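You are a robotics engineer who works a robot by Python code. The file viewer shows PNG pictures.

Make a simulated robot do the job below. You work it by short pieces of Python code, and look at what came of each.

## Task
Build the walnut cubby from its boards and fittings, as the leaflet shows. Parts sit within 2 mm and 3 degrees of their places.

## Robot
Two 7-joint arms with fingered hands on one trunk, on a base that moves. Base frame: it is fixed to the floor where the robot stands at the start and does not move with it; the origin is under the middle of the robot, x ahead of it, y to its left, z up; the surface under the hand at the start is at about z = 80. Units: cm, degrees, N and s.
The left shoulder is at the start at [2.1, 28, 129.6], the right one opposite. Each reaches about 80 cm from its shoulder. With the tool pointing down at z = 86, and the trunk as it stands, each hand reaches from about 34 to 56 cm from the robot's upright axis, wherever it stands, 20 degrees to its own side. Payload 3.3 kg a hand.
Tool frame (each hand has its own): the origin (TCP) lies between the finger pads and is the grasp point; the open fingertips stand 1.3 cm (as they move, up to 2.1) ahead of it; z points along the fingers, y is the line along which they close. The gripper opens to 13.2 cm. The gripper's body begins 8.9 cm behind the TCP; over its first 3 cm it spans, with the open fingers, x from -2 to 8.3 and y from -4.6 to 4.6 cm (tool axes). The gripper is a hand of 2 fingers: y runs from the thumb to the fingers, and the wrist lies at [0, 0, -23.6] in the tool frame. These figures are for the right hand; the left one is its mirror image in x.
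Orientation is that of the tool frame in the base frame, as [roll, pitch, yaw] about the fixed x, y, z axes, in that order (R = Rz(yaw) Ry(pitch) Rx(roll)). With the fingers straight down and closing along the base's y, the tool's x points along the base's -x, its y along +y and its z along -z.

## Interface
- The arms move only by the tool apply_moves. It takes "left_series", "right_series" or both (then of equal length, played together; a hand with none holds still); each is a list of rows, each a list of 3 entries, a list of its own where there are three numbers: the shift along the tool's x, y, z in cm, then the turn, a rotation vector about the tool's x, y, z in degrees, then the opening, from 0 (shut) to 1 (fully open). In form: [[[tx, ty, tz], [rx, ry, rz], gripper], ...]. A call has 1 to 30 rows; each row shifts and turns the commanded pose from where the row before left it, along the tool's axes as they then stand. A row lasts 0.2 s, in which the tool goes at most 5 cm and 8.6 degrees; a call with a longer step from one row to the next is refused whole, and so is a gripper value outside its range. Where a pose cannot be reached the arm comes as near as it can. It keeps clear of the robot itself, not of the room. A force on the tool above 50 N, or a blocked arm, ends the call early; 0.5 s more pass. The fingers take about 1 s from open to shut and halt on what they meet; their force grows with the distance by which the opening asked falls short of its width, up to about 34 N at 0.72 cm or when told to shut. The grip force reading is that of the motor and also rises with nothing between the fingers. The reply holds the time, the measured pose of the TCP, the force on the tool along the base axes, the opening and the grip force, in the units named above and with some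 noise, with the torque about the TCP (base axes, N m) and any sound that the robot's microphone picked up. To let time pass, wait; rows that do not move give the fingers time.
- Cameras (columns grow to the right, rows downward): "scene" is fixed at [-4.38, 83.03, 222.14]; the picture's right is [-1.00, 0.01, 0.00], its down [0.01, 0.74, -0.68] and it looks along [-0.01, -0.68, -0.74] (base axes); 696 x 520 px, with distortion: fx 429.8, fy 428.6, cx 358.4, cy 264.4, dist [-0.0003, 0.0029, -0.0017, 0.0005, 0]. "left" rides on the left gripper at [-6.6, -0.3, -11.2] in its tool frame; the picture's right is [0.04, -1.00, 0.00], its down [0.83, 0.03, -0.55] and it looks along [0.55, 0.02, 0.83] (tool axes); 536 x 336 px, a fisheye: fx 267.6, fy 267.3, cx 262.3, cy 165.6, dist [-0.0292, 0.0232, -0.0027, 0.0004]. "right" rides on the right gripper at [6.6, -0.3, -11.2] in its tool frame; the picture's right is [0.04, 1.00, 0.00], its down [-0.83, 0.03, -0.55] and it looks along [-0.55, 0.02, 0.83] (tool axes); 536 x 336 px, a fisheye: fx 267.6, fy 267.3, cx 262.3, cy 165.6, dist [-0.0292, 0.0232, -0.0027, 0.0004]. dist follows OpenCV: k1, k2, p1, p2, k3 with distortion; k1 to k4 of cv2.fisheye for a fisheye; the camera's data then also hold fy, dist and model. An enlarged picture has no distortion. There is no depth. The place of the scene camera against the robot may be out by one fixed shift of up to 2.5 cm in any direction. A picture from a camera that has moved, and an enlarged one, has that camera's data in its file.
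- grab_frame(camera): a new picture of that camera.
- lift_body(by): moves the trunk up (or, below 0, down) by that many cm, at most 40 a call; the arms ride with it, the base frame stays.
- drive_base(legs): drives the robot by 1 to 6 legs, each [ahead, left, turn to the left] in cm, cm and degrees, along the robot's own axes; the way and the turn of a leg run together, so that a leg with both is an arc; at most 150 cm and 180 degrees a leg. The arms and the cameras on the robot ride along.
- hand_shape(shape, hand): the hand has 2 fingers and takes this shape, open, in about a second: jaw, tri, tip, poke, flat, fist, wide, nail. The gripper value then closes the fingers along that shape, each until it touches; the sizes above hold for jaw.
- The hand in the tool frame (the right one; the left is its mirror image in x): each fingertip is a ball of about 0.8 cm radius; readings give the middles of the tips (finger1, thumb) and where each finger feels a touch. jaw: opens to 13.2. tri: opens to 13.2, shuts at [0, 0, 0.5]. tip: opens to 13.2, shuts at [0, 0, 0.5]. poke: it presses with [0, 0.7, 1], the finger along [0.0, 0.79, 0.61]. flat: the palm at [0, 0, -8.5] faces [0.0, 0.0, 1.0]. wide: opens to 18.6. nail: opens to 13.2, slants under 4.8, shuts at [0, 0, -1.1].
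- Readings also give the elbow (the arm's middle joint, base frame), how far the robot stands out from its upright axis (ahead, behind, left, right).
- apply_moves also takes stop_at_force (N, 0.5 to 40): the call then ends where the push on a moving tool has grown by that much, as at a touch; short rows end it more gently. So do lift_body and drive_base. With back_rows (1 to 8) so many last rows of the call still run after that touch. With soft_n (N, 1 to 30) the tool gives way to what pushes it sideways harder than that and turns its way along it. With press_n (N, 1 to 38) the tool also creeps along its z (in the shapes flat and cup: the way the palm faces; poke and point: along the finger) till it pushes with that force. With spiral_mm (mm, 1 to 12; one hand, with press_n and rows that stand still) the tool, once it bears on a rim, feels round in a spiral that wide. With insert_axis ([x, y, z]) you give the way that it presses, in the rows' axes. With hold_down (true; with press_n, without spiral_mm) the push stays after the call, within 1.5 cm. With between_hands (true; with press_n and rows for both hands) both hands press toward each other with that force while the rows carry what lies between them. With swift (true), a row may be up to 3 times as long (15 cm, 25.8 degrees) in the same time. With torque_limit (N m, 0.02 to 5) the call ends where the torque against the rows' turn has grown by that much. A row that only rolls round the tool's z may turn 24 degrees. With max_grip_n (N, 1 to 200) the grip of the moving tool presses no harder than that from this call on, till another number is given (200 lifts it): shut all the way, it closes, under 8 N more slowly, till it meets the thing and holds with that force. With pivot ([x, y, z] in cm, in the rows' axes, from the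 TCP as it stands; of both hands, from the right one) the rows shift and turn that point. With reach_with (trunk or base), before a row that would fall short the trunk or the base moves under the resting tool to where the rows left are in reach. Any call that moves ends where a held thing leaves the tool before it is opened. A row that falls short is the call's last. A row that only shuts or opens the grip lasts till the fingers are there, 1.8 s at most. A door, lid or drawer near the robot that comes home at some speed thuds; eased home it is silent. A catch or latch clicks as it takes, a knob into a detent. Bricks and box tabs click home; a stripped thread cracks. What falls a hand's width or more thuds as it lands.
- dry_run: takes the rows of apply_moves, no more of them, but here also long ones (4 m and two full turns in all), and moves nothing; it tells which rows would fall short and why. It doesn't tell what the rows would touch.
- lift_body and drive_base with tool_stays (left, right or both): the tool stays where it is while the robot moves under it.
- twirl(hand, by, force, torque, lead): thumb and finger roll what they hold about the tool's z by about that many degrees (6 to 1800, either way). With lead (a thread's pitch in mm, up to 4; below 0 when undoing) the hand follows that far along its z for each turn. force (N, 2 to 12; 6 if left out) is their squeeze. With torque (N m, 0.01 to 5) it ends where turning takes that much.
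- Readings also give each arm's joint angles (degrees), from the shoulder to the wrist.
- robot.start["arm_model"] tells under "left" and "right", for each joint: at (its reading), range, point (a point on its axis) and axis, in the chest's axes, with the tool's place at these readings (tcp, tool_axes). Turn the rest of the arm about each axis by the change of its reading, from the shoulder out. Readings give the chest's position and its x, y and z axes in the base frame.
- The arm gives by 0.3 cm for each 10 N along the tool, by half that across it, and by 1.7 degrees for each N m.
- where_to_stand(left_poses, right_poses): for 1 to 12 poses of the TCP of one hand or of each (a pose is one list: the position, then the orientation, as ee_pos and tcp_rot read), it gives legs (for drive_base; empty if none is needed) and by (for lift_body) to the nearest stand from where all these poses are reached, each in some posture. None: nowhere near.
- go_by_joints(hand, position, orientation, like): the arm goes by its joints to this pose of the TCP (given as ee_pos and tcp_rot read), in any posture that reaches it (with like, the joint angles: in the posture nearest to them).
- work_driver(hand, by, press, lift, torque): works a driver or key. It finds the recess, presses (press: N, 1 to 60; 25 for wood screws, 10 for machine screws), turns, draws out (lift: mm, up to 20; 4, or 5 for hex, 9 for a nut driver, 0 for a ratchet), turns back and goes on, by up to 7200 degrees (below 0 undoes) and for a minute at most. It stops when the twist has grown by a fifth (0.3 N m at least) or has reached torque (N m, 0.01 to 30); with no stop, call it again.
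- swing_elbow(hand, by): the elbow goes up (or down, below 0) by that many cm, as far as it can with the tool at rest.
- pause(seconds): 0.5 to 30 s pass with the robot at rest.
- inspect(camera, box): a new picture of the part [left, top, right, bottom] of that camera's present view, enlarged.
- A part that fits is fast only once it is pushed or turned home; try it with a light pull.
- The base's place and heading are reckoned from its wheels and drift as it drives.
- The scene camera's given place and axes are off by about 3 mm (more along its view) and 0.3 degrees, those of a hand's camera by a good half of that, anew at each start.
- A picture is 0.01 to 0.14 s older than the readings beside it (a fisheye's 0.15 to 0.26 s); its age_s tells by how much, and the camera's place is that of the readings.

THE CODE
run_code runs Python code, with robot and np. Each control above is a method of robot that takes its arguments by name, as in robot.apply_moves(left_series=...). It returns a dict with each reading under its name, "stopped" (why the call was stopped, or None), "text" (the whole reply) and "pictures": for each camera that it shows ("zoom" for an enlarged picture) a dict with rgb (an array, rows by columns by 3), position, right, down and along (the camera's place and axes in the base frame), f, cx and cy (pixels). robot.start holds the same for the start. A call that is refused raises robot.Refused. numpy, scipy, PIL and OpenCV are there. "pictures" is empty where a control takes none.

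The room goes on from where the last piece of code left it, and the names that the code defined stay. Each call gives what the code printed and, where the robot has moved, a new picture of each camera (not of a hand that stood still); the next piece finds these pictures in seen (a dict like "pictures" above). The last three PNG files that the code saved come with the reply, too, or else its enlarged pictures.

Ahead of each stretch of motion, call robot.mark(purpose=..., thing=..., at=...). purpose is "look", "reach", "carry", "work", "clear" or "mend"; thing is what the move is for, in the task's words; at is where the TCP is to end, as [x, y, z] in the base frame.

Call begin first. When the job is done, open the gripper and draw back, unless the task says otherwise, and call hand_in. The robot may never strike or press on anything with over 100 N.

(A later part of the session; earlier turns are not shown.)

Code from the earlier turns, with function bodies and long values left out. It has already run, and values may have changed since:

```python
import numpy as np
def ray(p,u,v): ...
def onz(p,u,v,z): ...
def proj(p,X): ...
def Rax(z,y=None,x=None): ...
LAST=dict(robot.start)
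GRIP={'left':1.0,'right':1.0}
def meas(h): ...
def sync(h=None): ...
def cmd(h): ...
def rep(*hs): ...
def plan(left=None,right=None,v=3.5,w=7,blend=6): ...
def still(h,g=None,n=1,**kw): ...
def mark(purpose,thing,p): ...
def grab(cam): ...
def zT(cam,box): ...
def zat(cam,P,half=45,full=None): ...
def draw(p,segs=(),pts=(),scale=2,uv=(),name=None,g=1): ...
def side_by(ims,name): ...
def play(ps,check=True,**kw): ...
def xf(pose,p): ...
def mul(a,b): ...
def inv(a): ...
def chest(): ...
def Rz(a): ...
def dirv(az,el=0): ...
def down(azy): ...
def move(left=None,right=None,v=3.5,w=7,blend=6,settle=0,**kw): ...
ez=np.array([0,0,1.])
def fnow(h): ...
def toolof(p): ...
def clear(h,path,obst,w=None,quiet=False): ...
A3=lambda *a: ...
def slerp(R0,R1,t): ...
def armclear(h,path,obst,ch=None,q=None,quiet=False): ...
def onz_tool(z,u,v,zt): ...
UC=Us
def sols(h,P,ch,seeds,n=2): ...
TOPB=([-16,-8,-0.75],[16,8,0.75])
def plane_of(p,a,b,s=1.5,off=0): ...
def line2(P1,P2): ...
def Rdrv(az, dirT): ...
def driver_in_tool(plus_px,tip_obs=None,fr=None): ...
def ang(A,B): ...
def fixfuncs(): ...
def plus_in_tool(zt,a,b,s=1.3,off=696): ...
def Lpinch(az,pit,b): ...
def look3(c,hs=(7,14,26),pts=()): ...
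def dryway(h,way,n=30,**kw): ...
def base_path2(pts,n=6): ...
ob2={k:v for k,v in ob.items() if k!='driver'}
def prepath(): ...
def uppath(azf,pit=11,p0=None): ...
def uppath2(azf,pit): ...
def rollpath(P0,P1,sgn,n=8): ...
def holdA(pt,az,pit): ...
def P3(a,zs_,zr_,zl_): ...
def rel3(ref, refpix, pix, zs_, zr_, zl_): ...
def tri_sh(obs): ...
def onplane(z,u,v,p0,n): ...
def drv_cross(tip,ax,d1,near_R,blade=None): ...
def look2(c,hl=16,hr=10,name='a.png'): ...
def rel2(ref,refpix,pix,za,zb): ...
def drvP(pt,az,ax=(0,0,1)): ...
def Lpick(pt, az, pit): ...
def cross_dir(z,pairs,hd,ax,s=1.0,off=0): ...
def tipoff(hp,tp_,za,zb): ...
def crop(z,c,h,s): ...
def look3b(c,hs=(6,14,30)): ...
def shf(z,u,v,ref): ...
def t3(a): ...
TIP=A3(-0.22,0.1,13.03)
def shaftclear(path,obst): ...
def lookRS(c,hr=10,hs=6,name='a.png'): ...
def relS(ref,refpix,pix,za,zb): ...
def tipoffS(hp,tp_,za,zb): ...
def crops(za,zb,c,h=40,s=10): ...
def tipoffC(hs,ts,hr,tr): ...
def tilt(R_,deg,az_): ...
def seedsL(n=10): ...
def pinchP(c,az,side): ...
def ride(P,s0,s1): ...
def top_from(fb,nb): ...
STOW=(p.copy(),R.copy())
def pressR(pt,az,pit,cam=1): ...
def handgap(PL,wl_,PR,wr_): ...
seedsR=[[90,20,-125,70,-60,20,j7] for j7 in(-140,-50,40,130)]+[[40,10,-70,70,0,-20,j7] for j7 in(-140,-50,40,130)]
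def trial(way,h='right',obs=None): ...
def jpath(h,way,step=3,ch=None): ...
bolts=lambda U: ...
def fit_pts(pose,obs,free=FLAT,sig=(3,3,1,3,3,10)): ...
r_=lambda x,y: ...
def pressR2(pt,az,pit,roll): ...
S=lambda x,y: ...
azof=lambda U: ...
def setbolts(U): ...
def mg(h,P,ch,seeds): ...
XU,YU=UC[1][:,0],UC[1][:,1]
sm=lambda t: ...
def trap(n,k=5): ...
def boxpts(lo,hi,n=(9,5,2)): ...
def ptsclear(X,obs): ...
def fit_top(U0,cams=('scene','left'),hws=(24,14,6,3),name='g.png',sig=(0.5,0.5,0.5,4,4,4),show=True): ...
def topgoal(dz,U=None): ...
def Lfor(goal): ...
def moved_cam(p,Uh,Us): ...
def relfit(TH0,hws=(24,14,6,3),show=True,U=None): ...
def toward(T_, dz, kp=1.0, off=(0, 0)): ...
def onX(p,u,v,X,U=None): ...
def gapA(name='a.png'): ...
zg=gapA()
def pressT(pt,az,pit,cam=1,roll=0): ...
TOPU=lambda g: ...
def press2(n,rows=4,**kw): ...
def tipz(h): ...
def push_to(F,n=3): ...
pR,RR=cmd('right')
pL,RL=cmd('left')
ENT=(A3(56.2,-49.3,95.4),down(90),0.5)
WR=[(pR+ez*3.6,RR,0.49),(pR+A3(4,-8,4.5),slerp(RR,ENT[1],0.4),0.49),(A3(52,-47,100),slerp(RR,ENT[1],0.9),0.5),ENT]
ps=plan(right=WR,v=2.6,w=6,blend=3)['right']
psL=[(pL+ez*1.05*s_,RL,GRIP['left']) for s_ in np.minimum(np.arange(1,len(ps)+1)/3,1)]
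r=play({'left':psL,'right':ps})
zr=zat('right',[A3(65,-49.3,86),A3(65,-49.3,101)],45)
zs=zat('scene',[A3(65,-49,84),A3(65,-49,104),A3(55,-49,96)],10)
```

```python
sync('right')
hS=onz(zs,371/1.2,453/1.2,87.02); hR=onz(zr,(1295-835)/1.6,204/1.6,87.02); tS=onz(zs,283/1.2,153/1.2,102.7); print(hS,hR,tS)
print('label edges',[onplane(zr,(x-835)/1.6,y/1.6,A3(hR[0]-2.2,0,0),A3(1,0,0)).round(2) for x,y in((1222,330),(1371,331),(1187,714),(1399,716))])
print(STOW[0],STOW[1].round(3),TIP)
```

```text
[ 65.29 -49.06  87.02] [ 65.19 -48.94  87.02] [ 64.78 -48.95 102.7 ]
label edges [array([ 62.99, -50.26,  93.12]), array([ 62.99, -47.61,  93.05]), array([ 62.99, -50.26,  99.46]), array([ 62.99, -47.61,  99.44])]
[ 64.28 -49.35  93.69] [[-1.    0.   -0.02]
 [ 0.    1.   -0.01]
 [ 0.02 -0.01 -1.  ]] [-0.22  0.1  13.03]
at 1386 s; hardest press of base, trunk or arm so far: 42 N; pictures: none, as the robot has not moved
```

```python
top_=A3(64.68,-48.85,102.7); axD=(top_-A3(65.19,-48.94,87.02)); axD/=np.linalg.norm(axD)
Rg=Rax(-axD,y=dirv(90)); pg=top_-axD*9.1; print(pg)
p,R=cmd('right'); pL,RL=cmd('left')
ps=plan(right=[(A3(p[0]+2.5,pg[1],95.0),Rg,0.45),(pg+axD*1.4-A3(1.5,0,0),Rg,0.42),(pg+axD*0.9,Rg,0.42)],v=2.0,blend=1.5)['right']; ps.append(ps[-1])
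psL=[(pL+ez*0.45*s_,RL,GRIP['left']) for s_ in np.minimum(np.arange(1,len(ps)+1)/3,1)]
mark('reach','driver',pg); r=play({'left':psL,'right':ps}); rep()
r=move(right=[(pg-axD*0.7,Rg)],v=0.35,stop_at_force=4); rep('right')
zs=zat('scene',[A3(65,-49,84),A3(65,-49,106)],10); draw(zs,scale=1.4,name='a.png')
```

```text
[ 64.98 -48.9   93.6 ]
>> hardest press of base, trunk or arm so far: 42 N
L p [ 54.37  -7.01 102.71] z [0.233, -0.117, -0.965] y [-0.457, -0.89, -0.002] | lag [ 0.19 -0.13 -0.92] [-0.3  0.3 -0. ] | F [-5.6  4.3 17.2] M [0.14 0.06 0.01] open 1.05 grip 5.3 q [  97   -3 -104   74  -66    0   41]
R p [ 65.01 -49.07  94.4 ] z [0.031, -0.01, -0.999] y [-0.002, 1.0, -0.01] | lag [ 0.06 -0.17 -0.1 ] [-0.3  0.1  0.1] | F [ 0.8  0.3 -0.5] M [-0.01 -0.02 -0.01] open 5.54 grip 0.1 q [  91   33 -125   52  -61   19   35]
t 1387.7 stand [  9.6  -15.5   10.21 133.43] stopped None
>> hardest press of base, trunk or arm so far: 42 N
>> stopped in row 7 (right hand): the force on the tool changed by as much as was asked; the commanded pose now lies on the row's line, as far along as the tool got
R p [ 65.23 -49.12  93.61] z [0.033, -0.01, -0.999] y [-0.002, 1.0, -0.01] | lag [0. 0. 0.] [0. 0. 0.] | F [-0.2  0.1  2.9] M [ 0.02 -0.04  0.01] open 5.54 grip 0.1 q [  90   32 -124   51  -60   19   35]
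t 1389.5 stand [  9.61 -15.51  10.21 133.45] stopped stopped in row 7 (right hand): the force on the tool changed by as much as was asked; the commanded pose now lies on the row's line, as far along as the tool got
at 1390 s; hardest press of base, trunk or arm so far: 42 N; pictures: scene, right, left, a.png
```

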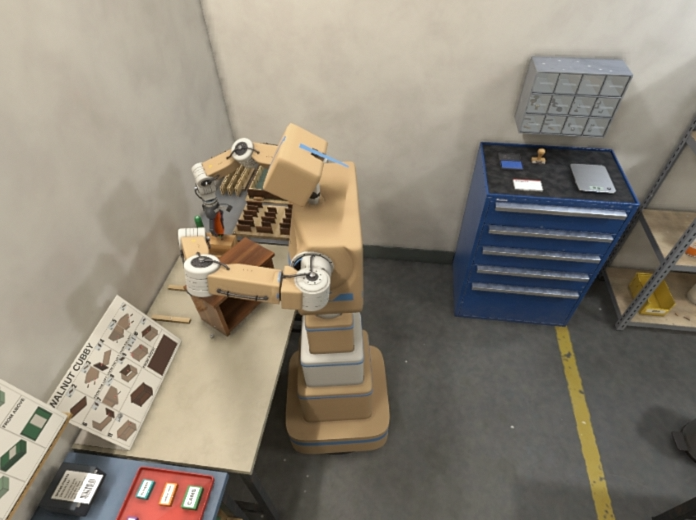

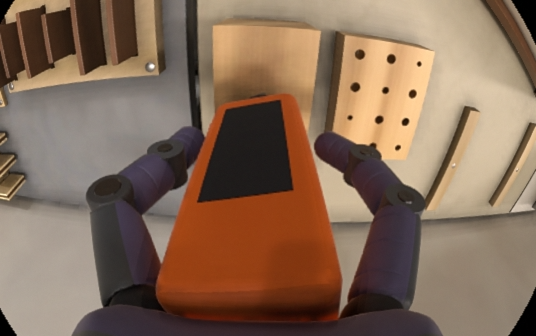

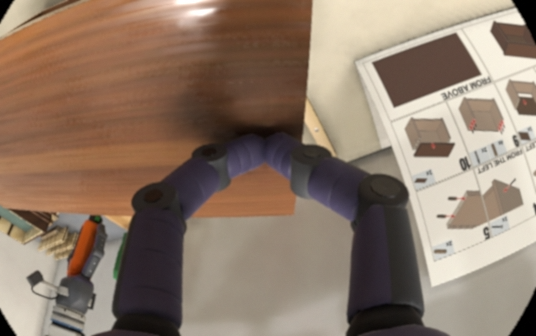

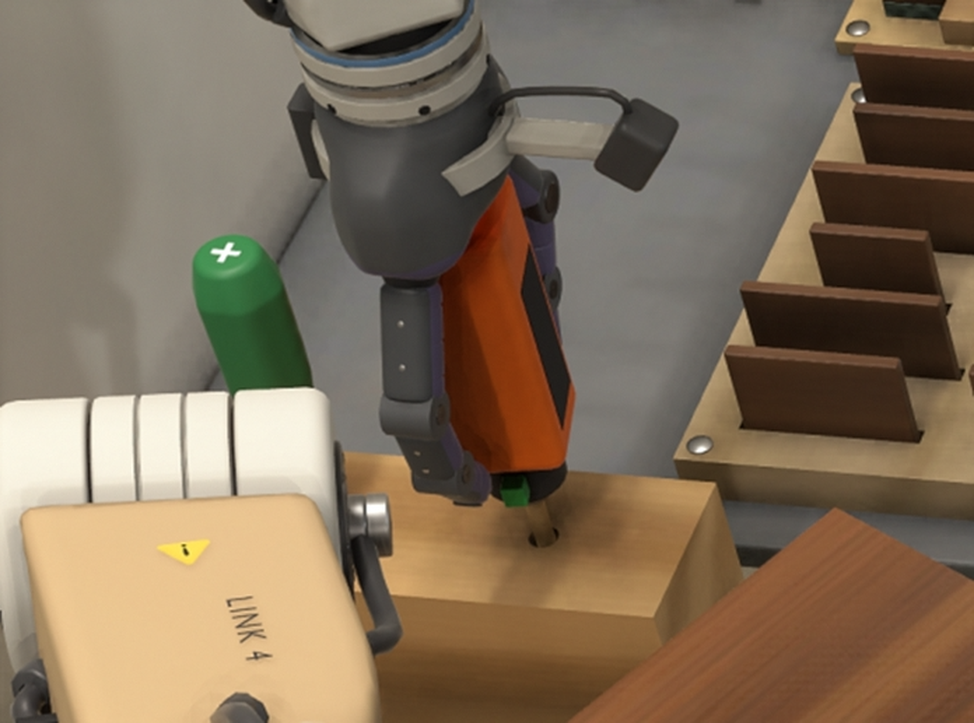

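```python
p,R=cmd('right'); pn=p+A3(-0.12,0.08,-0.03)
r=play({'right':[(pn,R,0.42),(pn,R,0.0)]},check=False,max_grip_n=200); rep('right'); print(LAST['right_fingertips'])
zc=zat('scene',[A3(54.6,-2,81.25)],6); zr=grab('right'); side_by([draw(zc,scale=1.2),draw(zr,scale=1.8)],'a.png')
```

```text
>> hardest press of base, trunk or arm so far: 42 N
R p [ 65.07 -49.13  93.51] z [0.031, -0.012, -0.999] y [-0.003, 1.0, -0.012] | lag [-0.04 -0.09 -0.07] [-0.1  0.1  0.1] | F [1.3 0.2 2.6] M [-0.02  0.08  0.01] open 4.81 grip 22.7 q [  90   33 -124   52  -60   18   35]
t 1392.8 stand [  9.6  -15.5   10.21 133.45] stopped None
[[0.03, 3.45, 0.48], [0.0, -2.95, 0.46]]
at 1393 s; hardest press of base, trunk or arm so far: 42 N; pictures: scene, right, a.png
```

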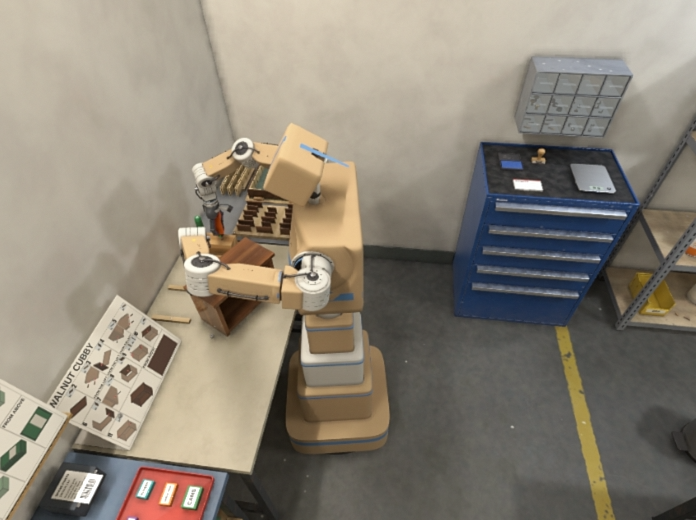

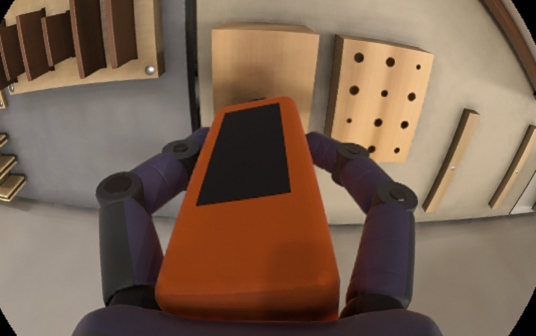

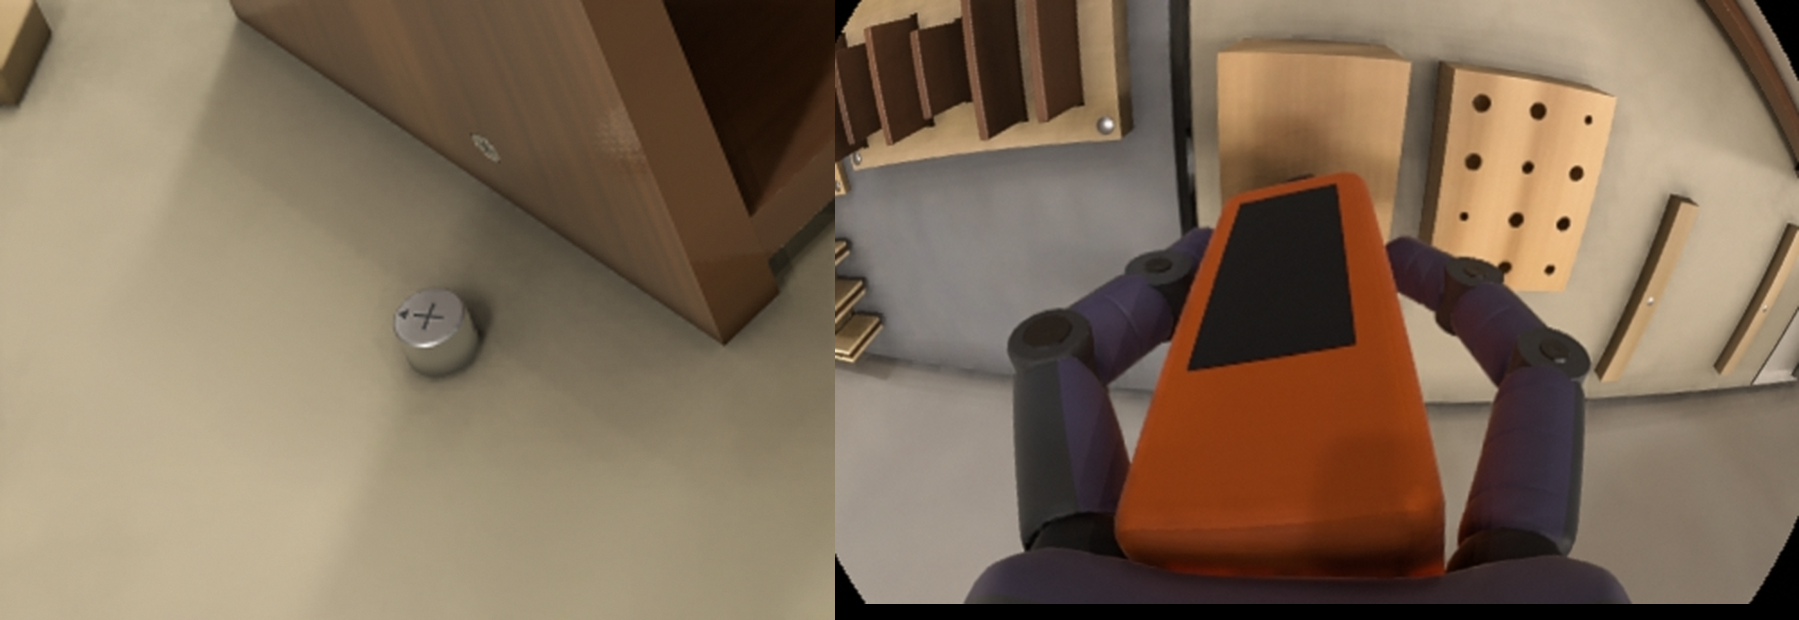

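```python
t=toolof(zr)
def tool_ray(z,u,v):
    t=toolof(z); o,d=ray(z,u,v); return xf(inv(t),o),t[1].T@d
# label corners: known heights along the driver (93.1 and 99.45 when standing, TCP at 93.55)
for (x,y,zt) in((1241,204,0.45),(1337,184,0.45),(1188,370,-5.9),(1355,344,-5.9)): print(onz_tool(zr,(x-835)/1.8,y/1.8,zt).round(2))
print(LAST['text'][:1500])
```

```text
[ 1.67 -1.81  0.45]
[2.32 0.69 0.45]
[ 1.56 -1.93 -5.9 ]
[ 2.19  0.61 -5.9 ]
clock: 1392.8
left_ee_pos: [53.57, -14.58, 103.11]
left_tcp_rot: [-179.9, -15.2, -34.6]
left_wrist_force: [-2.4, -0.7, 10.4]
left_ft_torque: [0.03, 0.03, 0.0]
left_opening: 0.14
left_grip_force: 0.1
left_shape: jaw
left_fingertips: [[0.0, 0.91, 0.51], [0.06, -0.92, 0.6]]
left_touch: [[-0.49, 0.7, 1.4], [-0.61, -1.02, 1.49]]
left_joint angles: [97.3, -2.9, -103.8, 74.7, -66.7, 0.2, 41.5]
left_elbow: [37.93, 8.03, 136.68]
right_ee_pos: [58.78, -57.54, 93.51]
right_tcp_rot: [-179.3, 1.8, 172.8]
right_wrist_force: [1.3, 0.0, 2.6]
right_ft_torque: [-0.01, 0.08, 0.01]
right_opening: 4.81
right_grip_force: 22.7
right_shape: jaw
right_fingertips: [[0.03, 3.45, 0.48], [0.0, -2.95, 0.46]]
right_touch: [[-0.2, 2.21, -8.8], [0.21, -2.17, 0.55]]
right_joint angles: [90.1, 32.6, -124.1, 52.0, -60.5, 18.4, 35.1]
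right_elbow: [38.52, -57.42, 132.01]
right joints allow a turn about the tool's z of: [170.0, -220.0]
trunk travel left (down, up): [-61.6, 14.5]
robot x, y, heading: [8.11, -17.04, 2.8]
stands out: [52.6, 30.8, 33.3, 49.3]
chest position: [8.89, -17.49, 133.45]
chest axes: [[0.9988, 0.0485, -0.0069], [-0.0484, 0.9988, 0.0016], [0.007, -0.0012, 1.0]]
hardest press of base, trunk or arm so far: 42 N
stops so far: 5, the hardest at 51 N
at 1393 s; hardest press of base, trunk or arm so far: 42 N; pictures: none, as the robot has not moved
```

```python
p,R=cmd('right'); mark('mend','driver',p)
Rn=R@Rz(-14.0); pn=p+R@A3(-0.12,-0.1,0)
r=play({'right':[(p+ez*0.15,R,0.62),(pn+ez*0.35,R@Rz(-5),0.62),(pn+ez*0.35,R@Rz(-11),0.62),(pn+ez*0.3,Rn,0.62),(pn+ez*0.3,Rn,0.62)]},check=False); rep('right')
zr=grab('right'); draw(zr,scale=1.8,name='a.png')
```

```text
>> hardest press of base, trunk or arm so far: 42 N
R p [ 64.98 -49.05  93.72] z [0.027, -0.013, -1.0] y [-0.238, 0.971, -0.019] | lag [-0.25  0.09 -0.17] [-0.2  0.4 -0.3] | F [ 0.6 -0.2  0.5] M [-0.01 -0.01  0.01] open 7.96 grip 0.0 q [  92   32 -128   53  -59   20   23]
t 1395.5 stand [  9.6  -15.5   10.21 133.45] stopped None
at 1396 s; hardest press of base, trunk or arm so far: 42 N; pictures: scene, right, left, a.png
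```

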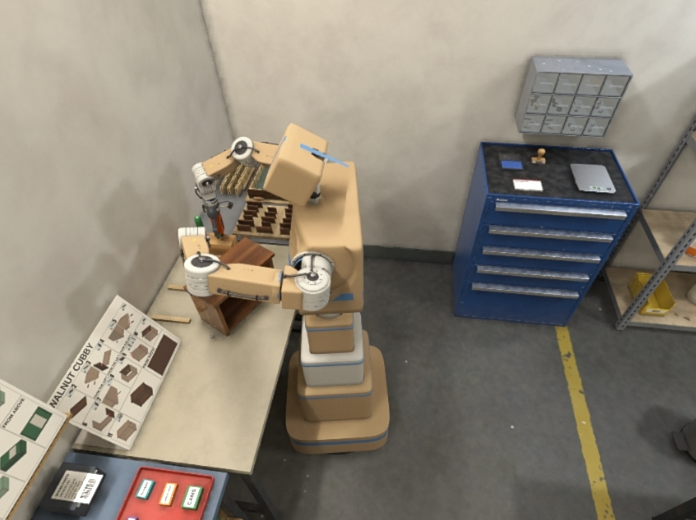

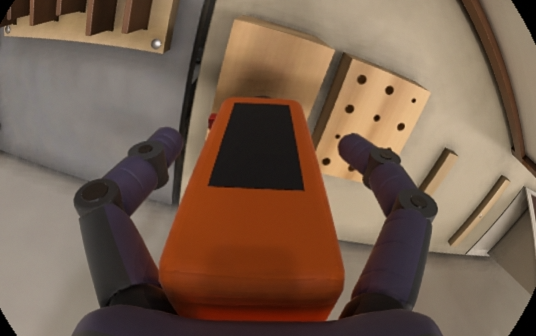

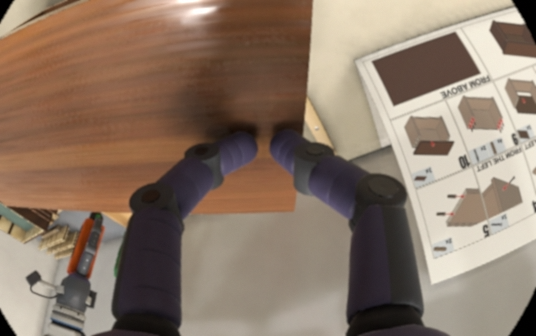

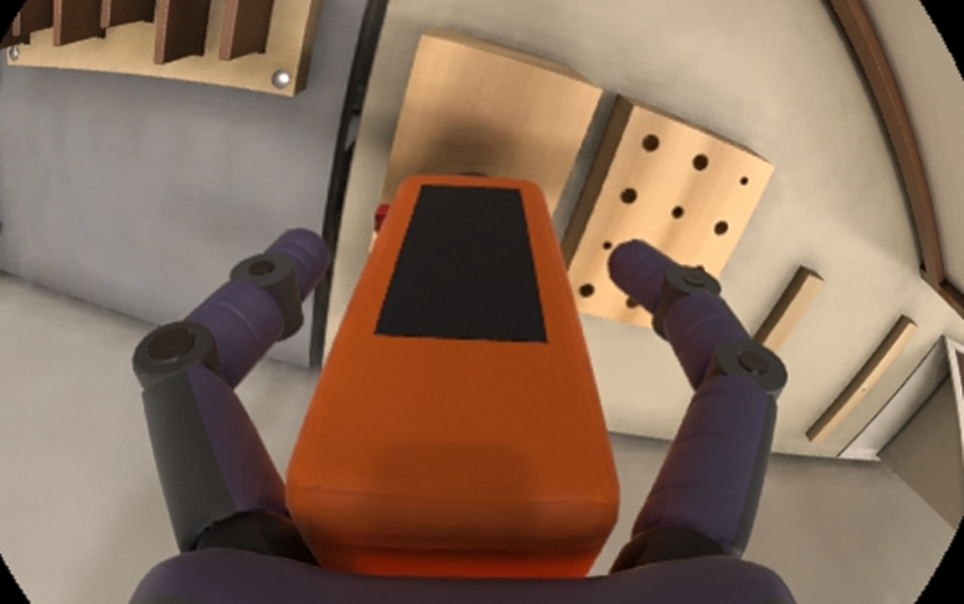

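```python
L4=[onz_tool(zr,x/1.8,y/1.8,zt) for (x,y,zt) in((421,185,0.65),(520,189,0.65),(374,335,-5.7),(547,342,-5.7))]; print(np.round(L4,2)); yc=np.mean([x[1] for x in L4]); xc=np.mean([x[0] for x in L4]); print(xc,yc)
p,R=cmd('right'); pn=p+R@A3(0,np.clip(yc,-0.3,0.3),0)
r=move(right=[(pn+R[:,2]*0.15,R,0.5),(pn+R[:,2]*0.9,R,0.5)],v=0.3,blend=0.1,stop_at_force=4); rep('right')
r=still('right',g=0,max_grip_n=200); rep('right'); print(LAST['right_fingertips'],LAST.get('right_touch'))
```

```text
[[ 2.15 -1.42  0.65]
 [ 2.13  1.2   0.65]
 [ 2.11 -1.57 -5.7 ]
 [ 2.08  1.05 -5.7 ]]
2.1151479006192986 -0.18692934316041449
>> hardest press of base, trunk or arm so far: 42 N
>> stopped in row 5 (right hand): the force on the tool changed by as much as was asked; the commanded pose now lies on the row's line, as far along as the tool got
R p [ 65.13 -49.28  93.58] z [0.027, -0.013, -1.0] y [-0.24, 0.971, -0.019] | lag [0. 0. 0.] [0. 0. 0.] | F [-0.8  0.7  2. ] M [-0.02 -0.    0.02] open 6.59 grip 0.1 q [  91   32 -128   52  -58   20   23]
t 1397.0 stand [  9.6  -15.51  10.21 133.52] stopped stopped in row 5 (right hand): the force on the tool changed by as much as was asked; the commanded pose now lies on the row's line, as far along as the tool got
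>> hardest press of base, trunk or arm so far: 42 N
R p [ 65.12 -49.27  93.58] z [0.027, -0.013, -1.0] y [-0.238, 0.971, -0.019] | lag [-0.01  0.01  0.  ] [-0.  -0.  -0.1] | F [0.3 0.1 1.3] M [ 0.02  0.   -0.01] open 5.91 grip 0.1 q [  91   32 -128   53  -58   20   23]
t 1397.8 stand [  9.6  -15.5   10.21 133.52] stopped None
[[-0.02, 4.11, 0.51], [0.01, -3.43, 0.51]] [[-0.24, 2.07, -8.74], [0.32, -2.36, -8.39]]
at 1398 s; hardest press of base, trunk or arm so far: 42 N; pictures: scene, right
```

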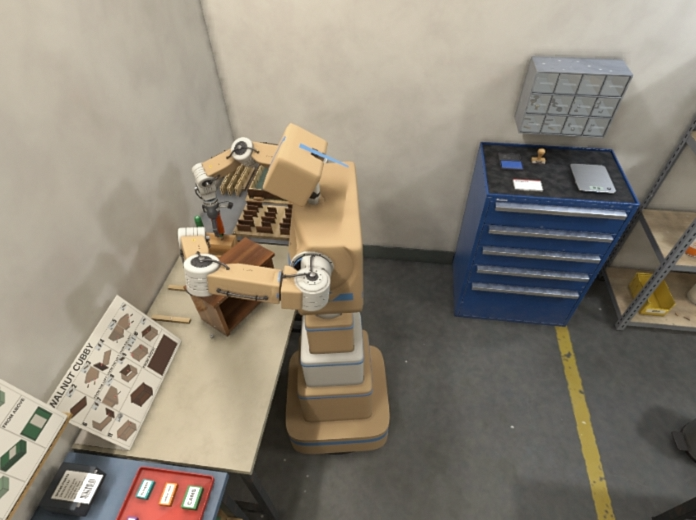

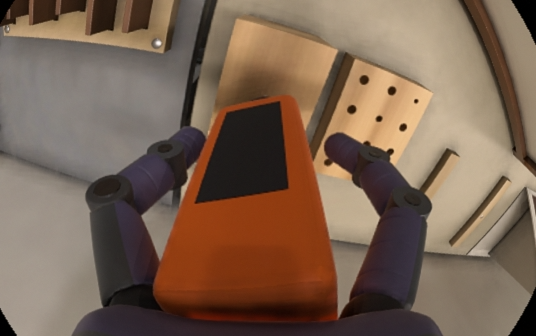

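```python
r=still('right',g=0,n=6); rep('right'); print(LAST['right_fingertips'],LAST.get('right_touch'))
```

```text
>> hardest press of base, trunk or arm so far: 42 N
R p [ 65.08 -49.34  93.54] z [0.03, -0.012, -0.999] y [-0.24, 0.971, -0.019] | lag [-0.04 -0.06 -0.04] [ 0.  -0.2 -0. ] | F [ 0.9 -0.6 -0.1] M [-0.09 -0.02  0.  ] open 4.18 grip 33.9 q [  91   32 -127   53  -58   20   23]
t 1400.8 stand [  9.6  -15.5   10.21 133.52] stopped None
[[0.05, 2.76, 0.29], [0.03, -2.35, 0.27]] [[-0.11, 2.47, 0.4], [0.13, -1.99, 0.33]]
at 1401 s; hardest press of base, trunk or arm so far: 42 N; pictures: scene, right
```

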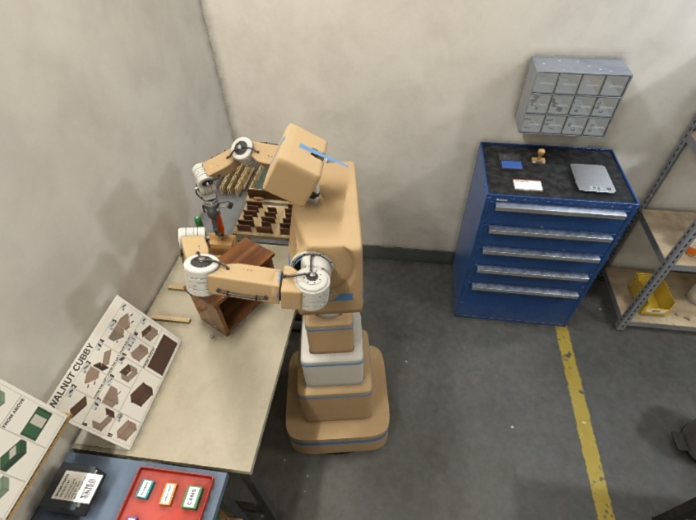

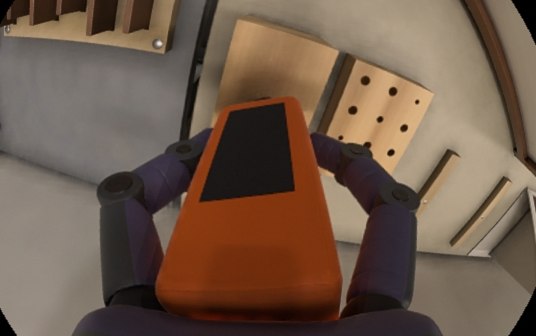

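```python
HA=xf(UC,[14.9,-1,15.62]); zA_=-XU; ch=chest(); print(HA)
sdh=[[20,30,-30,90,40,-30,j] for j in(-120,0,120)]+[[0,50,-20,90,60,-90,j] for j in(-120,0,120)]+[[60,50,-90,90,-20,-80,j] for j in(-120,0,120)]
for nm,xd in(('cam up',ez),('cam front',-YU),('cam down',-ez),('cam back',YU)):
    R_=Rax(zA_,x=xd); print(nm,[sols('right',(HA-zA_*d,R_),ch,sdh,1) for d in(13,18)])
for yaz in(0,45,90,135,180,225): print(yaz,sols('right',(A3(47.5,-50.3,94.3),down(yaz)),ch,seedsR[:4],1))
```

```text
[ 40.77 -32.27  97.67]
cam up [[([-34, 66, -46, 89, 46, 60, 139], 32, 22)], [([-42, 62, -38, 80, 54, 70, 149], 23, 25)]]
cam front [[([-31, 67, -51, 89, 50, 60, 51], 34, 22)], [([-41, 63, -40, 79, 57, 70, 61], 25, 25)]]
cam down [[([-33, 66, -48, 89, 48, 60, -40], 33, 22)], [([-39, 63, -42, 78, 60, 70, -27], 24, 25)]]
cam back [[([-33, 66, -48, 89, 48, 60, -130], 33, 22)], [([-40, 63, -41, 79, 58, 70, -118], 26, 25)]]
0 [([98, 63, -124, 111, -63, -6, 146], 21, 24)]
45 [([98, 62, -125, 111, -63, -6, 102], 21, 24)]
90 [([100, 62, -127, 111, -62, -6, 57], 20, 24)]
135 [([99, 62, -125, 111, -63, -6, 12], 21, 24)]
180 [([98, 62, -125, 111, -63, -6, -34], 21, 24)]
225 [([100, 62, -127, 111, -62, -6, -78], 20, 24)]
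at 1401 s; hardest press of base, trunk or arm so far: 42 N; pictures: none, as the robot has not moved
```

```python
p,R=cmd('right'); C2=A3(47.5,-50.2,81.25); Rv=down(100)
way=[(p-R[:,2]*8.6,R),(A3(56,-50,102.3),Rv),(C2+A3(0.6,0,13.1+3.0),Rv)]
print(dryway('right',way)); ps=plan(right=way,v=2.2,blend=2.0)['right']
tips=np.array([x[0]+x[1]@A3(0,0,13.1) for x in ps]); print(tips.round(1))
mark('reach','cam',way[-1][0]); r=play({'right':ps+[ps[-1]]}); rep('right'); print(LAST['right_fingertips'])
zr=zT('right',[232,40,296,110]); draw(zr,scale=2.4,name='a.png')
```

```text
(10, 'every row is in reach')
[[ 65.5 -49.4  81.2]
 [ 65.4 -49.4  82.7]
 [ 65.4 -49.4  84.9]
 [ 65.3 -49.4  87. ]
 [ 64.4 -49.4  88.9]
 [ 62.2 -49.6  89.1]
 [ 59.9 -49.7  89.1]
 [ 57.7 -49.9  89.2]
 [ 55.5 -50.   88.7]
 [ 53.6 -50.1  87.7]
 [ 51.8 -50.1  86.6]
 [ 50.  -50.2  85.4]
 [ 48.7 -50.2  84.6]
 [ 48.1 -50.2  84.2]]
>> hardest press of base, trunk or arm so far: 42 N
R p [ 47.95 -50.28  97.25] z [0.004, 0.01, -1.0] y [-0.174, 0.985, 0.009] | lag [-0.15 -0.08 -0.1 ] [ 0.5 -0.2  0. ] | F [-0.1  0.7 -3.6] M [ 0.03 -0.01  0.01] open 4.14 grip 33.8 q [ 100   65 -118  114  -70   -4   48]
t 1404.7 stand [  9.6  -15.5   10.21 133.6 ] stopped None
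[[-0.07, 2.76, 0.46], [0.03, -2.35, 0.27]]
at 1405 s; hardest press of base, trunk or arm so far: 42 N; pictures: scene, right, a.png
```

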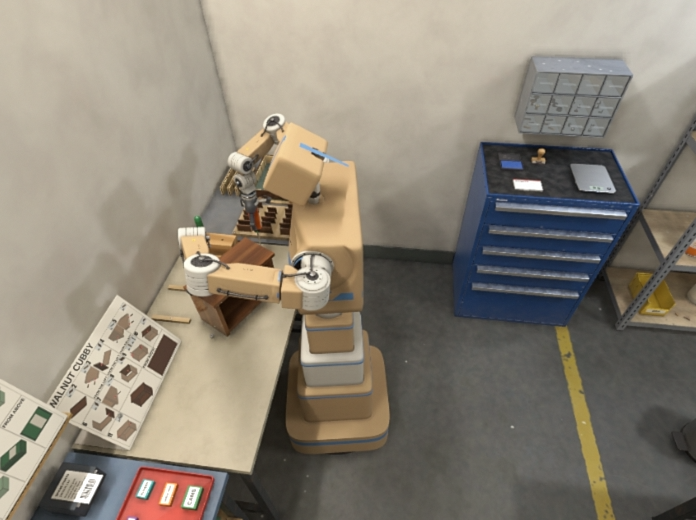

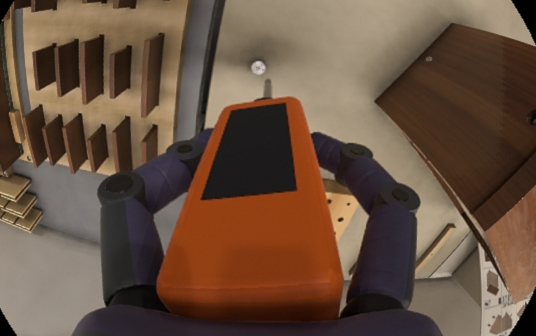

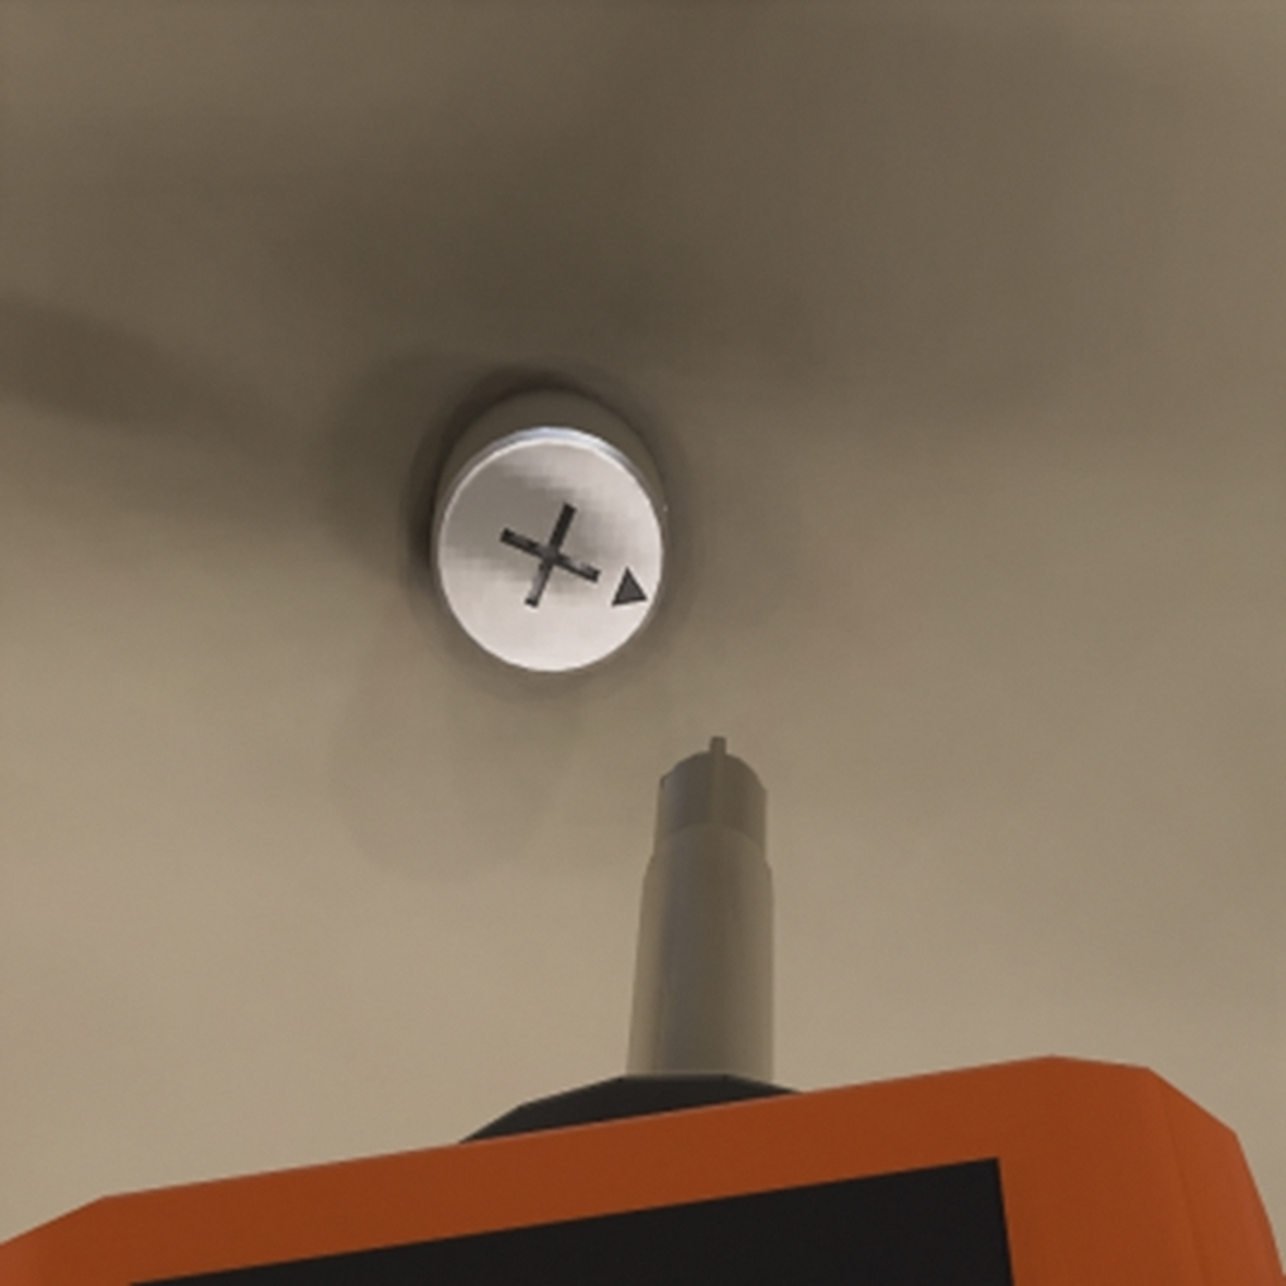

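```python
k=2.4; bl=[onz_tool(zr,x/k,y/k,13.1) for x,y in((661,777),(766,789),(718,738))]; TIP=(bl[0]+bl[1])/2; print(np.round(bl,3),TIP)
d=bl[1]-bl[0]; print('blade y-arm angle',np.degrees(np.arctan2(d[1],d[0]))-90,'x-arm',np.degrees(np.arctan2(*(bl[2]-TIP)[1::-1])))
W=lambda x,y,z=81.25:onz(zr,x/k,y/k,z)
C2=W(550.5,555); e=[W(*x) for x in((501,535),(598,577),(571,505),(530,605),(648,600),(437,553),(663,557))]
a1=e[1]-e[0]; a2=e[3]-e[2]; print(C2,'arms az',np.degrees(np.arctan2(a1[1],a1[0])),np.degrees(np.arctan2(a2[1],a2[0])),'len',np.linalg.norm(a1),'arrow az',np.degrees(np.arctan2(*(e[4]-C2)[1::-1])),'dia',np.linalg.norm(e[6]-e[5]))
t=toolof(zr); tipW=xf(t,TIP); print('tip',tipW)
zs=zat('scene',[tipW,tipW+ez*8,C2],8); draw(zs,pts=[tipW,C2],scale=1.6,name='a.png')
```

```text
[[-0.11  0.32 13.1 ]
 [-0.15  0.92 13.1 ]
 [ 0.12  0.63 13.1 ]] [-0.13  0.62 13.1 ]
blade y-arm angle 4.302282376514697 x-arm 2.8406643519497132
[ 47.71 -50.42  81.25] arms az 79.46763191684009 -11.37737062615856 len 0.6448654954181098 arrow az 78.14141762220997 dia 1.3904731101571681
tip [ 48.08 -49.4   84.12]
at 1405 s; hardest press of base, trunk or arm so far: 42 N; pictures: a.png
```

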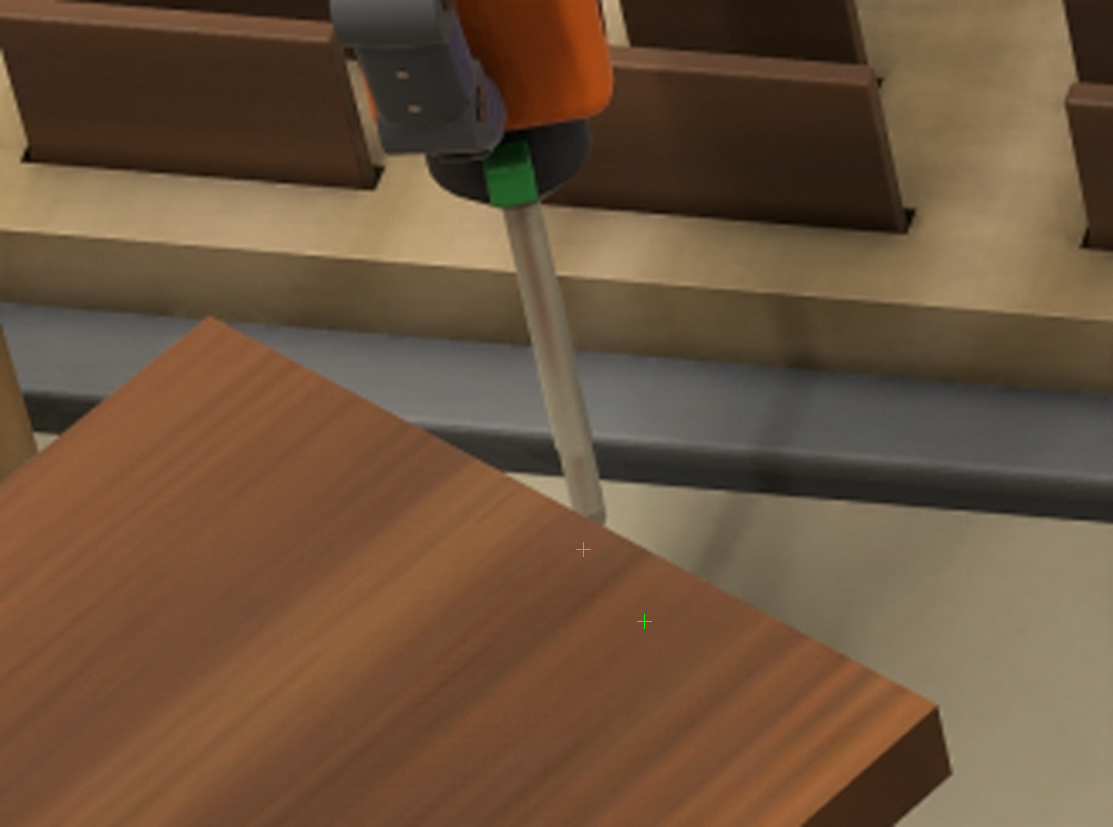

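```python
AXT=A3(0,0.035,1); AXT/=np.linalg.norm(AXT); BL=3.5
def bitframe():  # frame of the bit in the tool: z along the driver, y along the arm that lies near the tool's y
    return (TIP,Rax(AXT,y=A3(-np.sin(np.radians(BL)),np.cos(np.radians(BL)),0)))
def tool_for(tip,zdir,ydir): return mul((np.array(tip,float),Rax(zdir,y=ydir)),inv(bitframe()))
def cmd_for(P,z=None):  # command that brings the tool (as its camera reads it) to P
    t=toolof(z) if z is not None else meas('right'); return mul(mul(P,inv(t)),cmd('right'))
P=cmd_for(tool_for(C2+ez*0.4,-ez,dirv(79)),zr); print(P[0])
mark('reach','cam',P[0]); r=move(right=[P],v=1.0,w=5,settle=2); rep('right')
def camlook(name='a.png',k=2.4):
    z=zT('right',[244,58,288,102]); draw(z,scale=k,name=name,g=0.8); return z
zr=camlook()
```

```text
[ 47.64 -50.64  94.9 ]
>> hardest press of base, trunk or arm so far: 42 N
R p [ 47.55 -50.71  94.67] z [-0.005, -0.036, -0.999] y [0.128, 0.991, -0.037] | lag [-0.1  -0.07 -0.23] [ 0.3 -0.4  0.2] | F [ 1.1 -0.3 -3.3] M [ 0.01 -0.03 -0.01] open 4.14 grip 34.2 q [  95   62 -118  112  -69   -8   66]
t 1406.4 stand [  9.6  -15.5   10.21 133.6 ] stopped None
at 1406 s; hardest press of base, trunk or arm so far: 42 N; pictures: scene, right, a.png
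```

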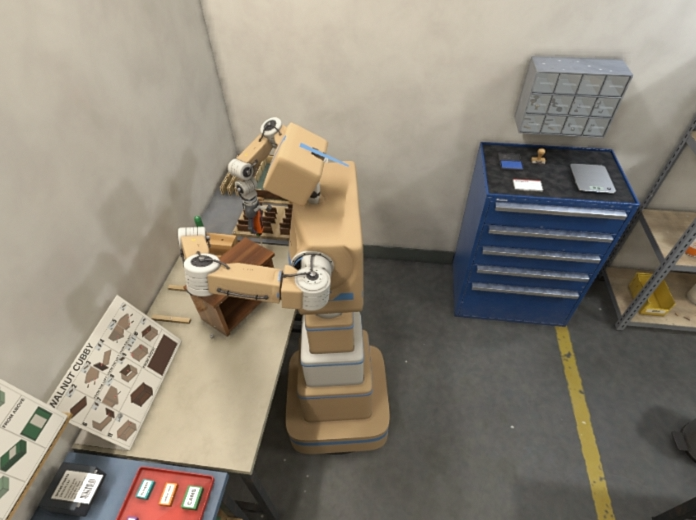

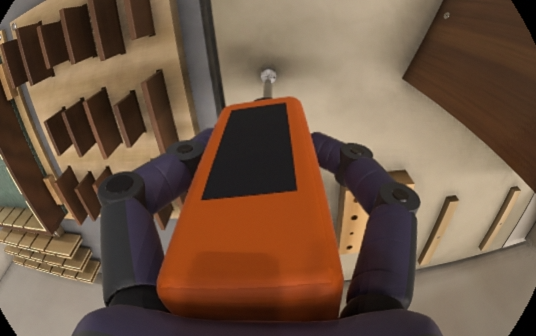

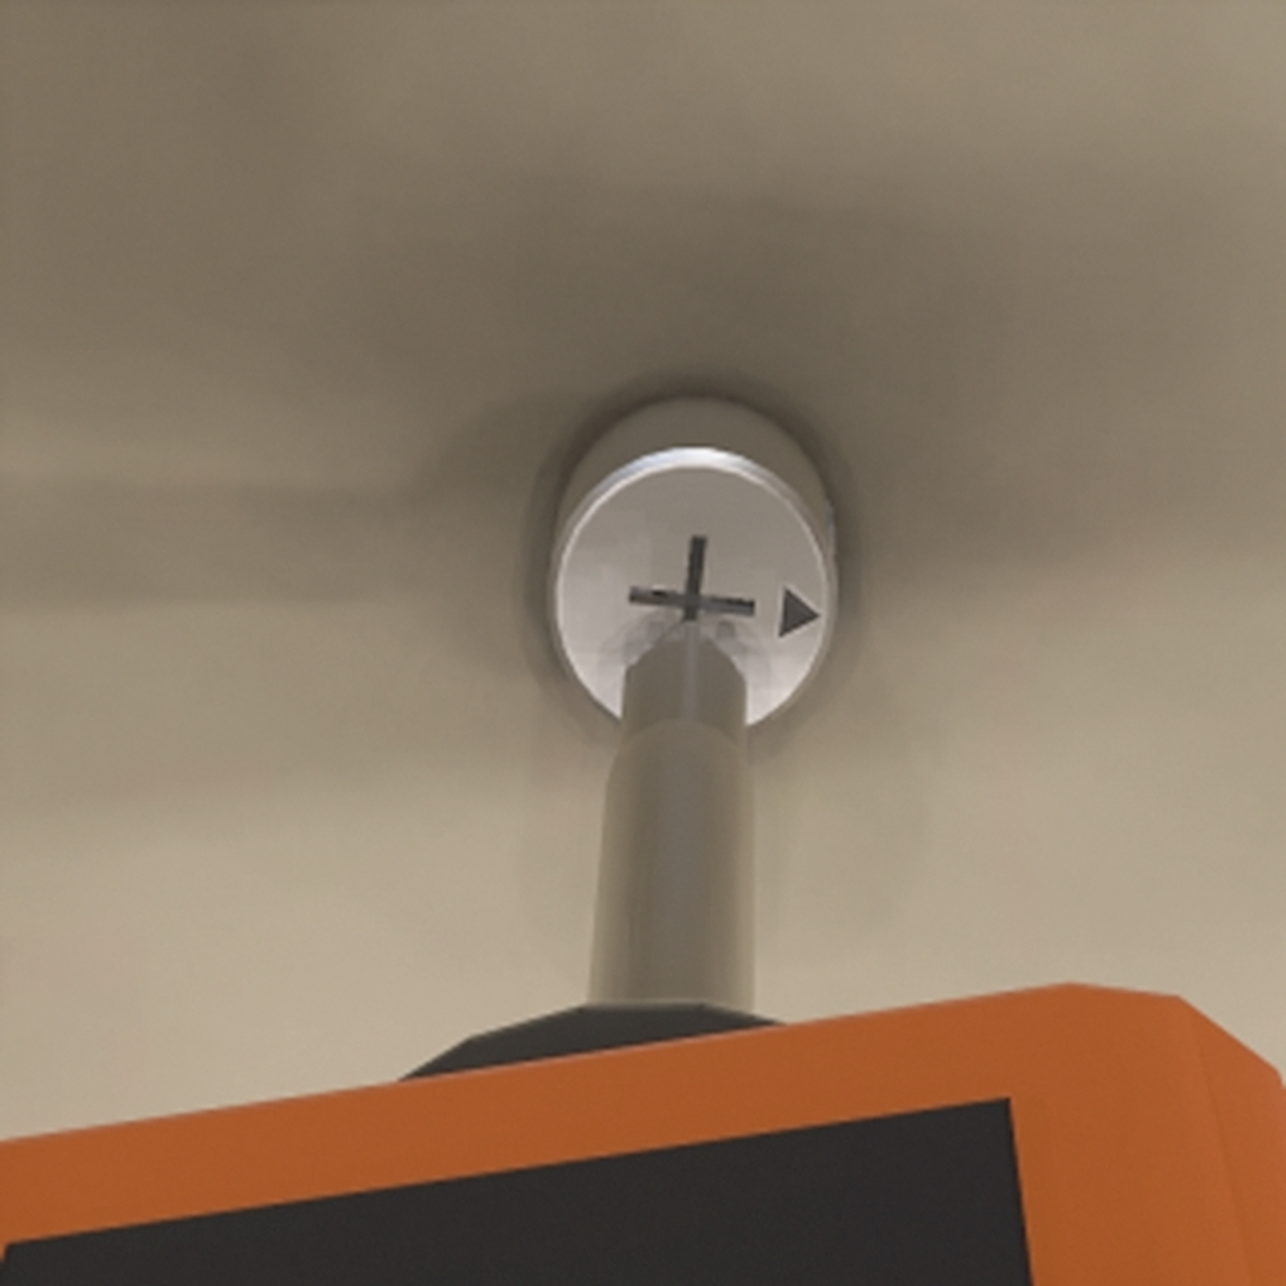

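```python
def tip_off(zr,camuv,zc=81.25,tipuv=None,k=2.4):
    t=toolof(zr); c=onz(zr,camuv[0]/k,camuv[1]/k,zc); tp=xf(t,TIP if tipuv is None else onz_tool(zr,tipuv[0]/k,tipuv[1]/k,13.1)); print('cam',c,'tip',tp,'off',tp-c, 'tip px',proj(zr,xf(t,TIP))[0]*k); return c,tp
c,tp=tip_off(zr,(692.5,601),tipuv=(685.5,676))
p,R=cmd('right'); d=c-tp; r=move(right=[(p+A3(d[0],d[1],-0.1),R)],v=0.2,settle=2); rep('right'); zr=camlook()
```

```text
cam [ 47.52 -50.55  81.25] tip [ 47.76 -50.6   81.73] off [ 0.24 -0.05  0.48] tip px [685.07 672.38]
>> hardest press of base, trunk or arm so far: 42 N
R p [ 47.39 -50.71  94.6 ] z [-0.005, -0.036, -0.999] y [0.128, 0.991, -0.037] | lag [-0.01 -0.12 -0.2 ] [ 0.3 -0.4  0.2] | F [ 0.5  0.6 -2.6] M [-0.03 -0.01 -0.01] open 4.14 grip 33.8 q [  95   62 -118  113  -69   -8   66]
t 1407.7 stand [  9.6  -15.5   10.21 133.6 ] stopped None
at 1408 s; hardest press of base, trunk or arm so far: 42 N; pictures: scene, a.png
```

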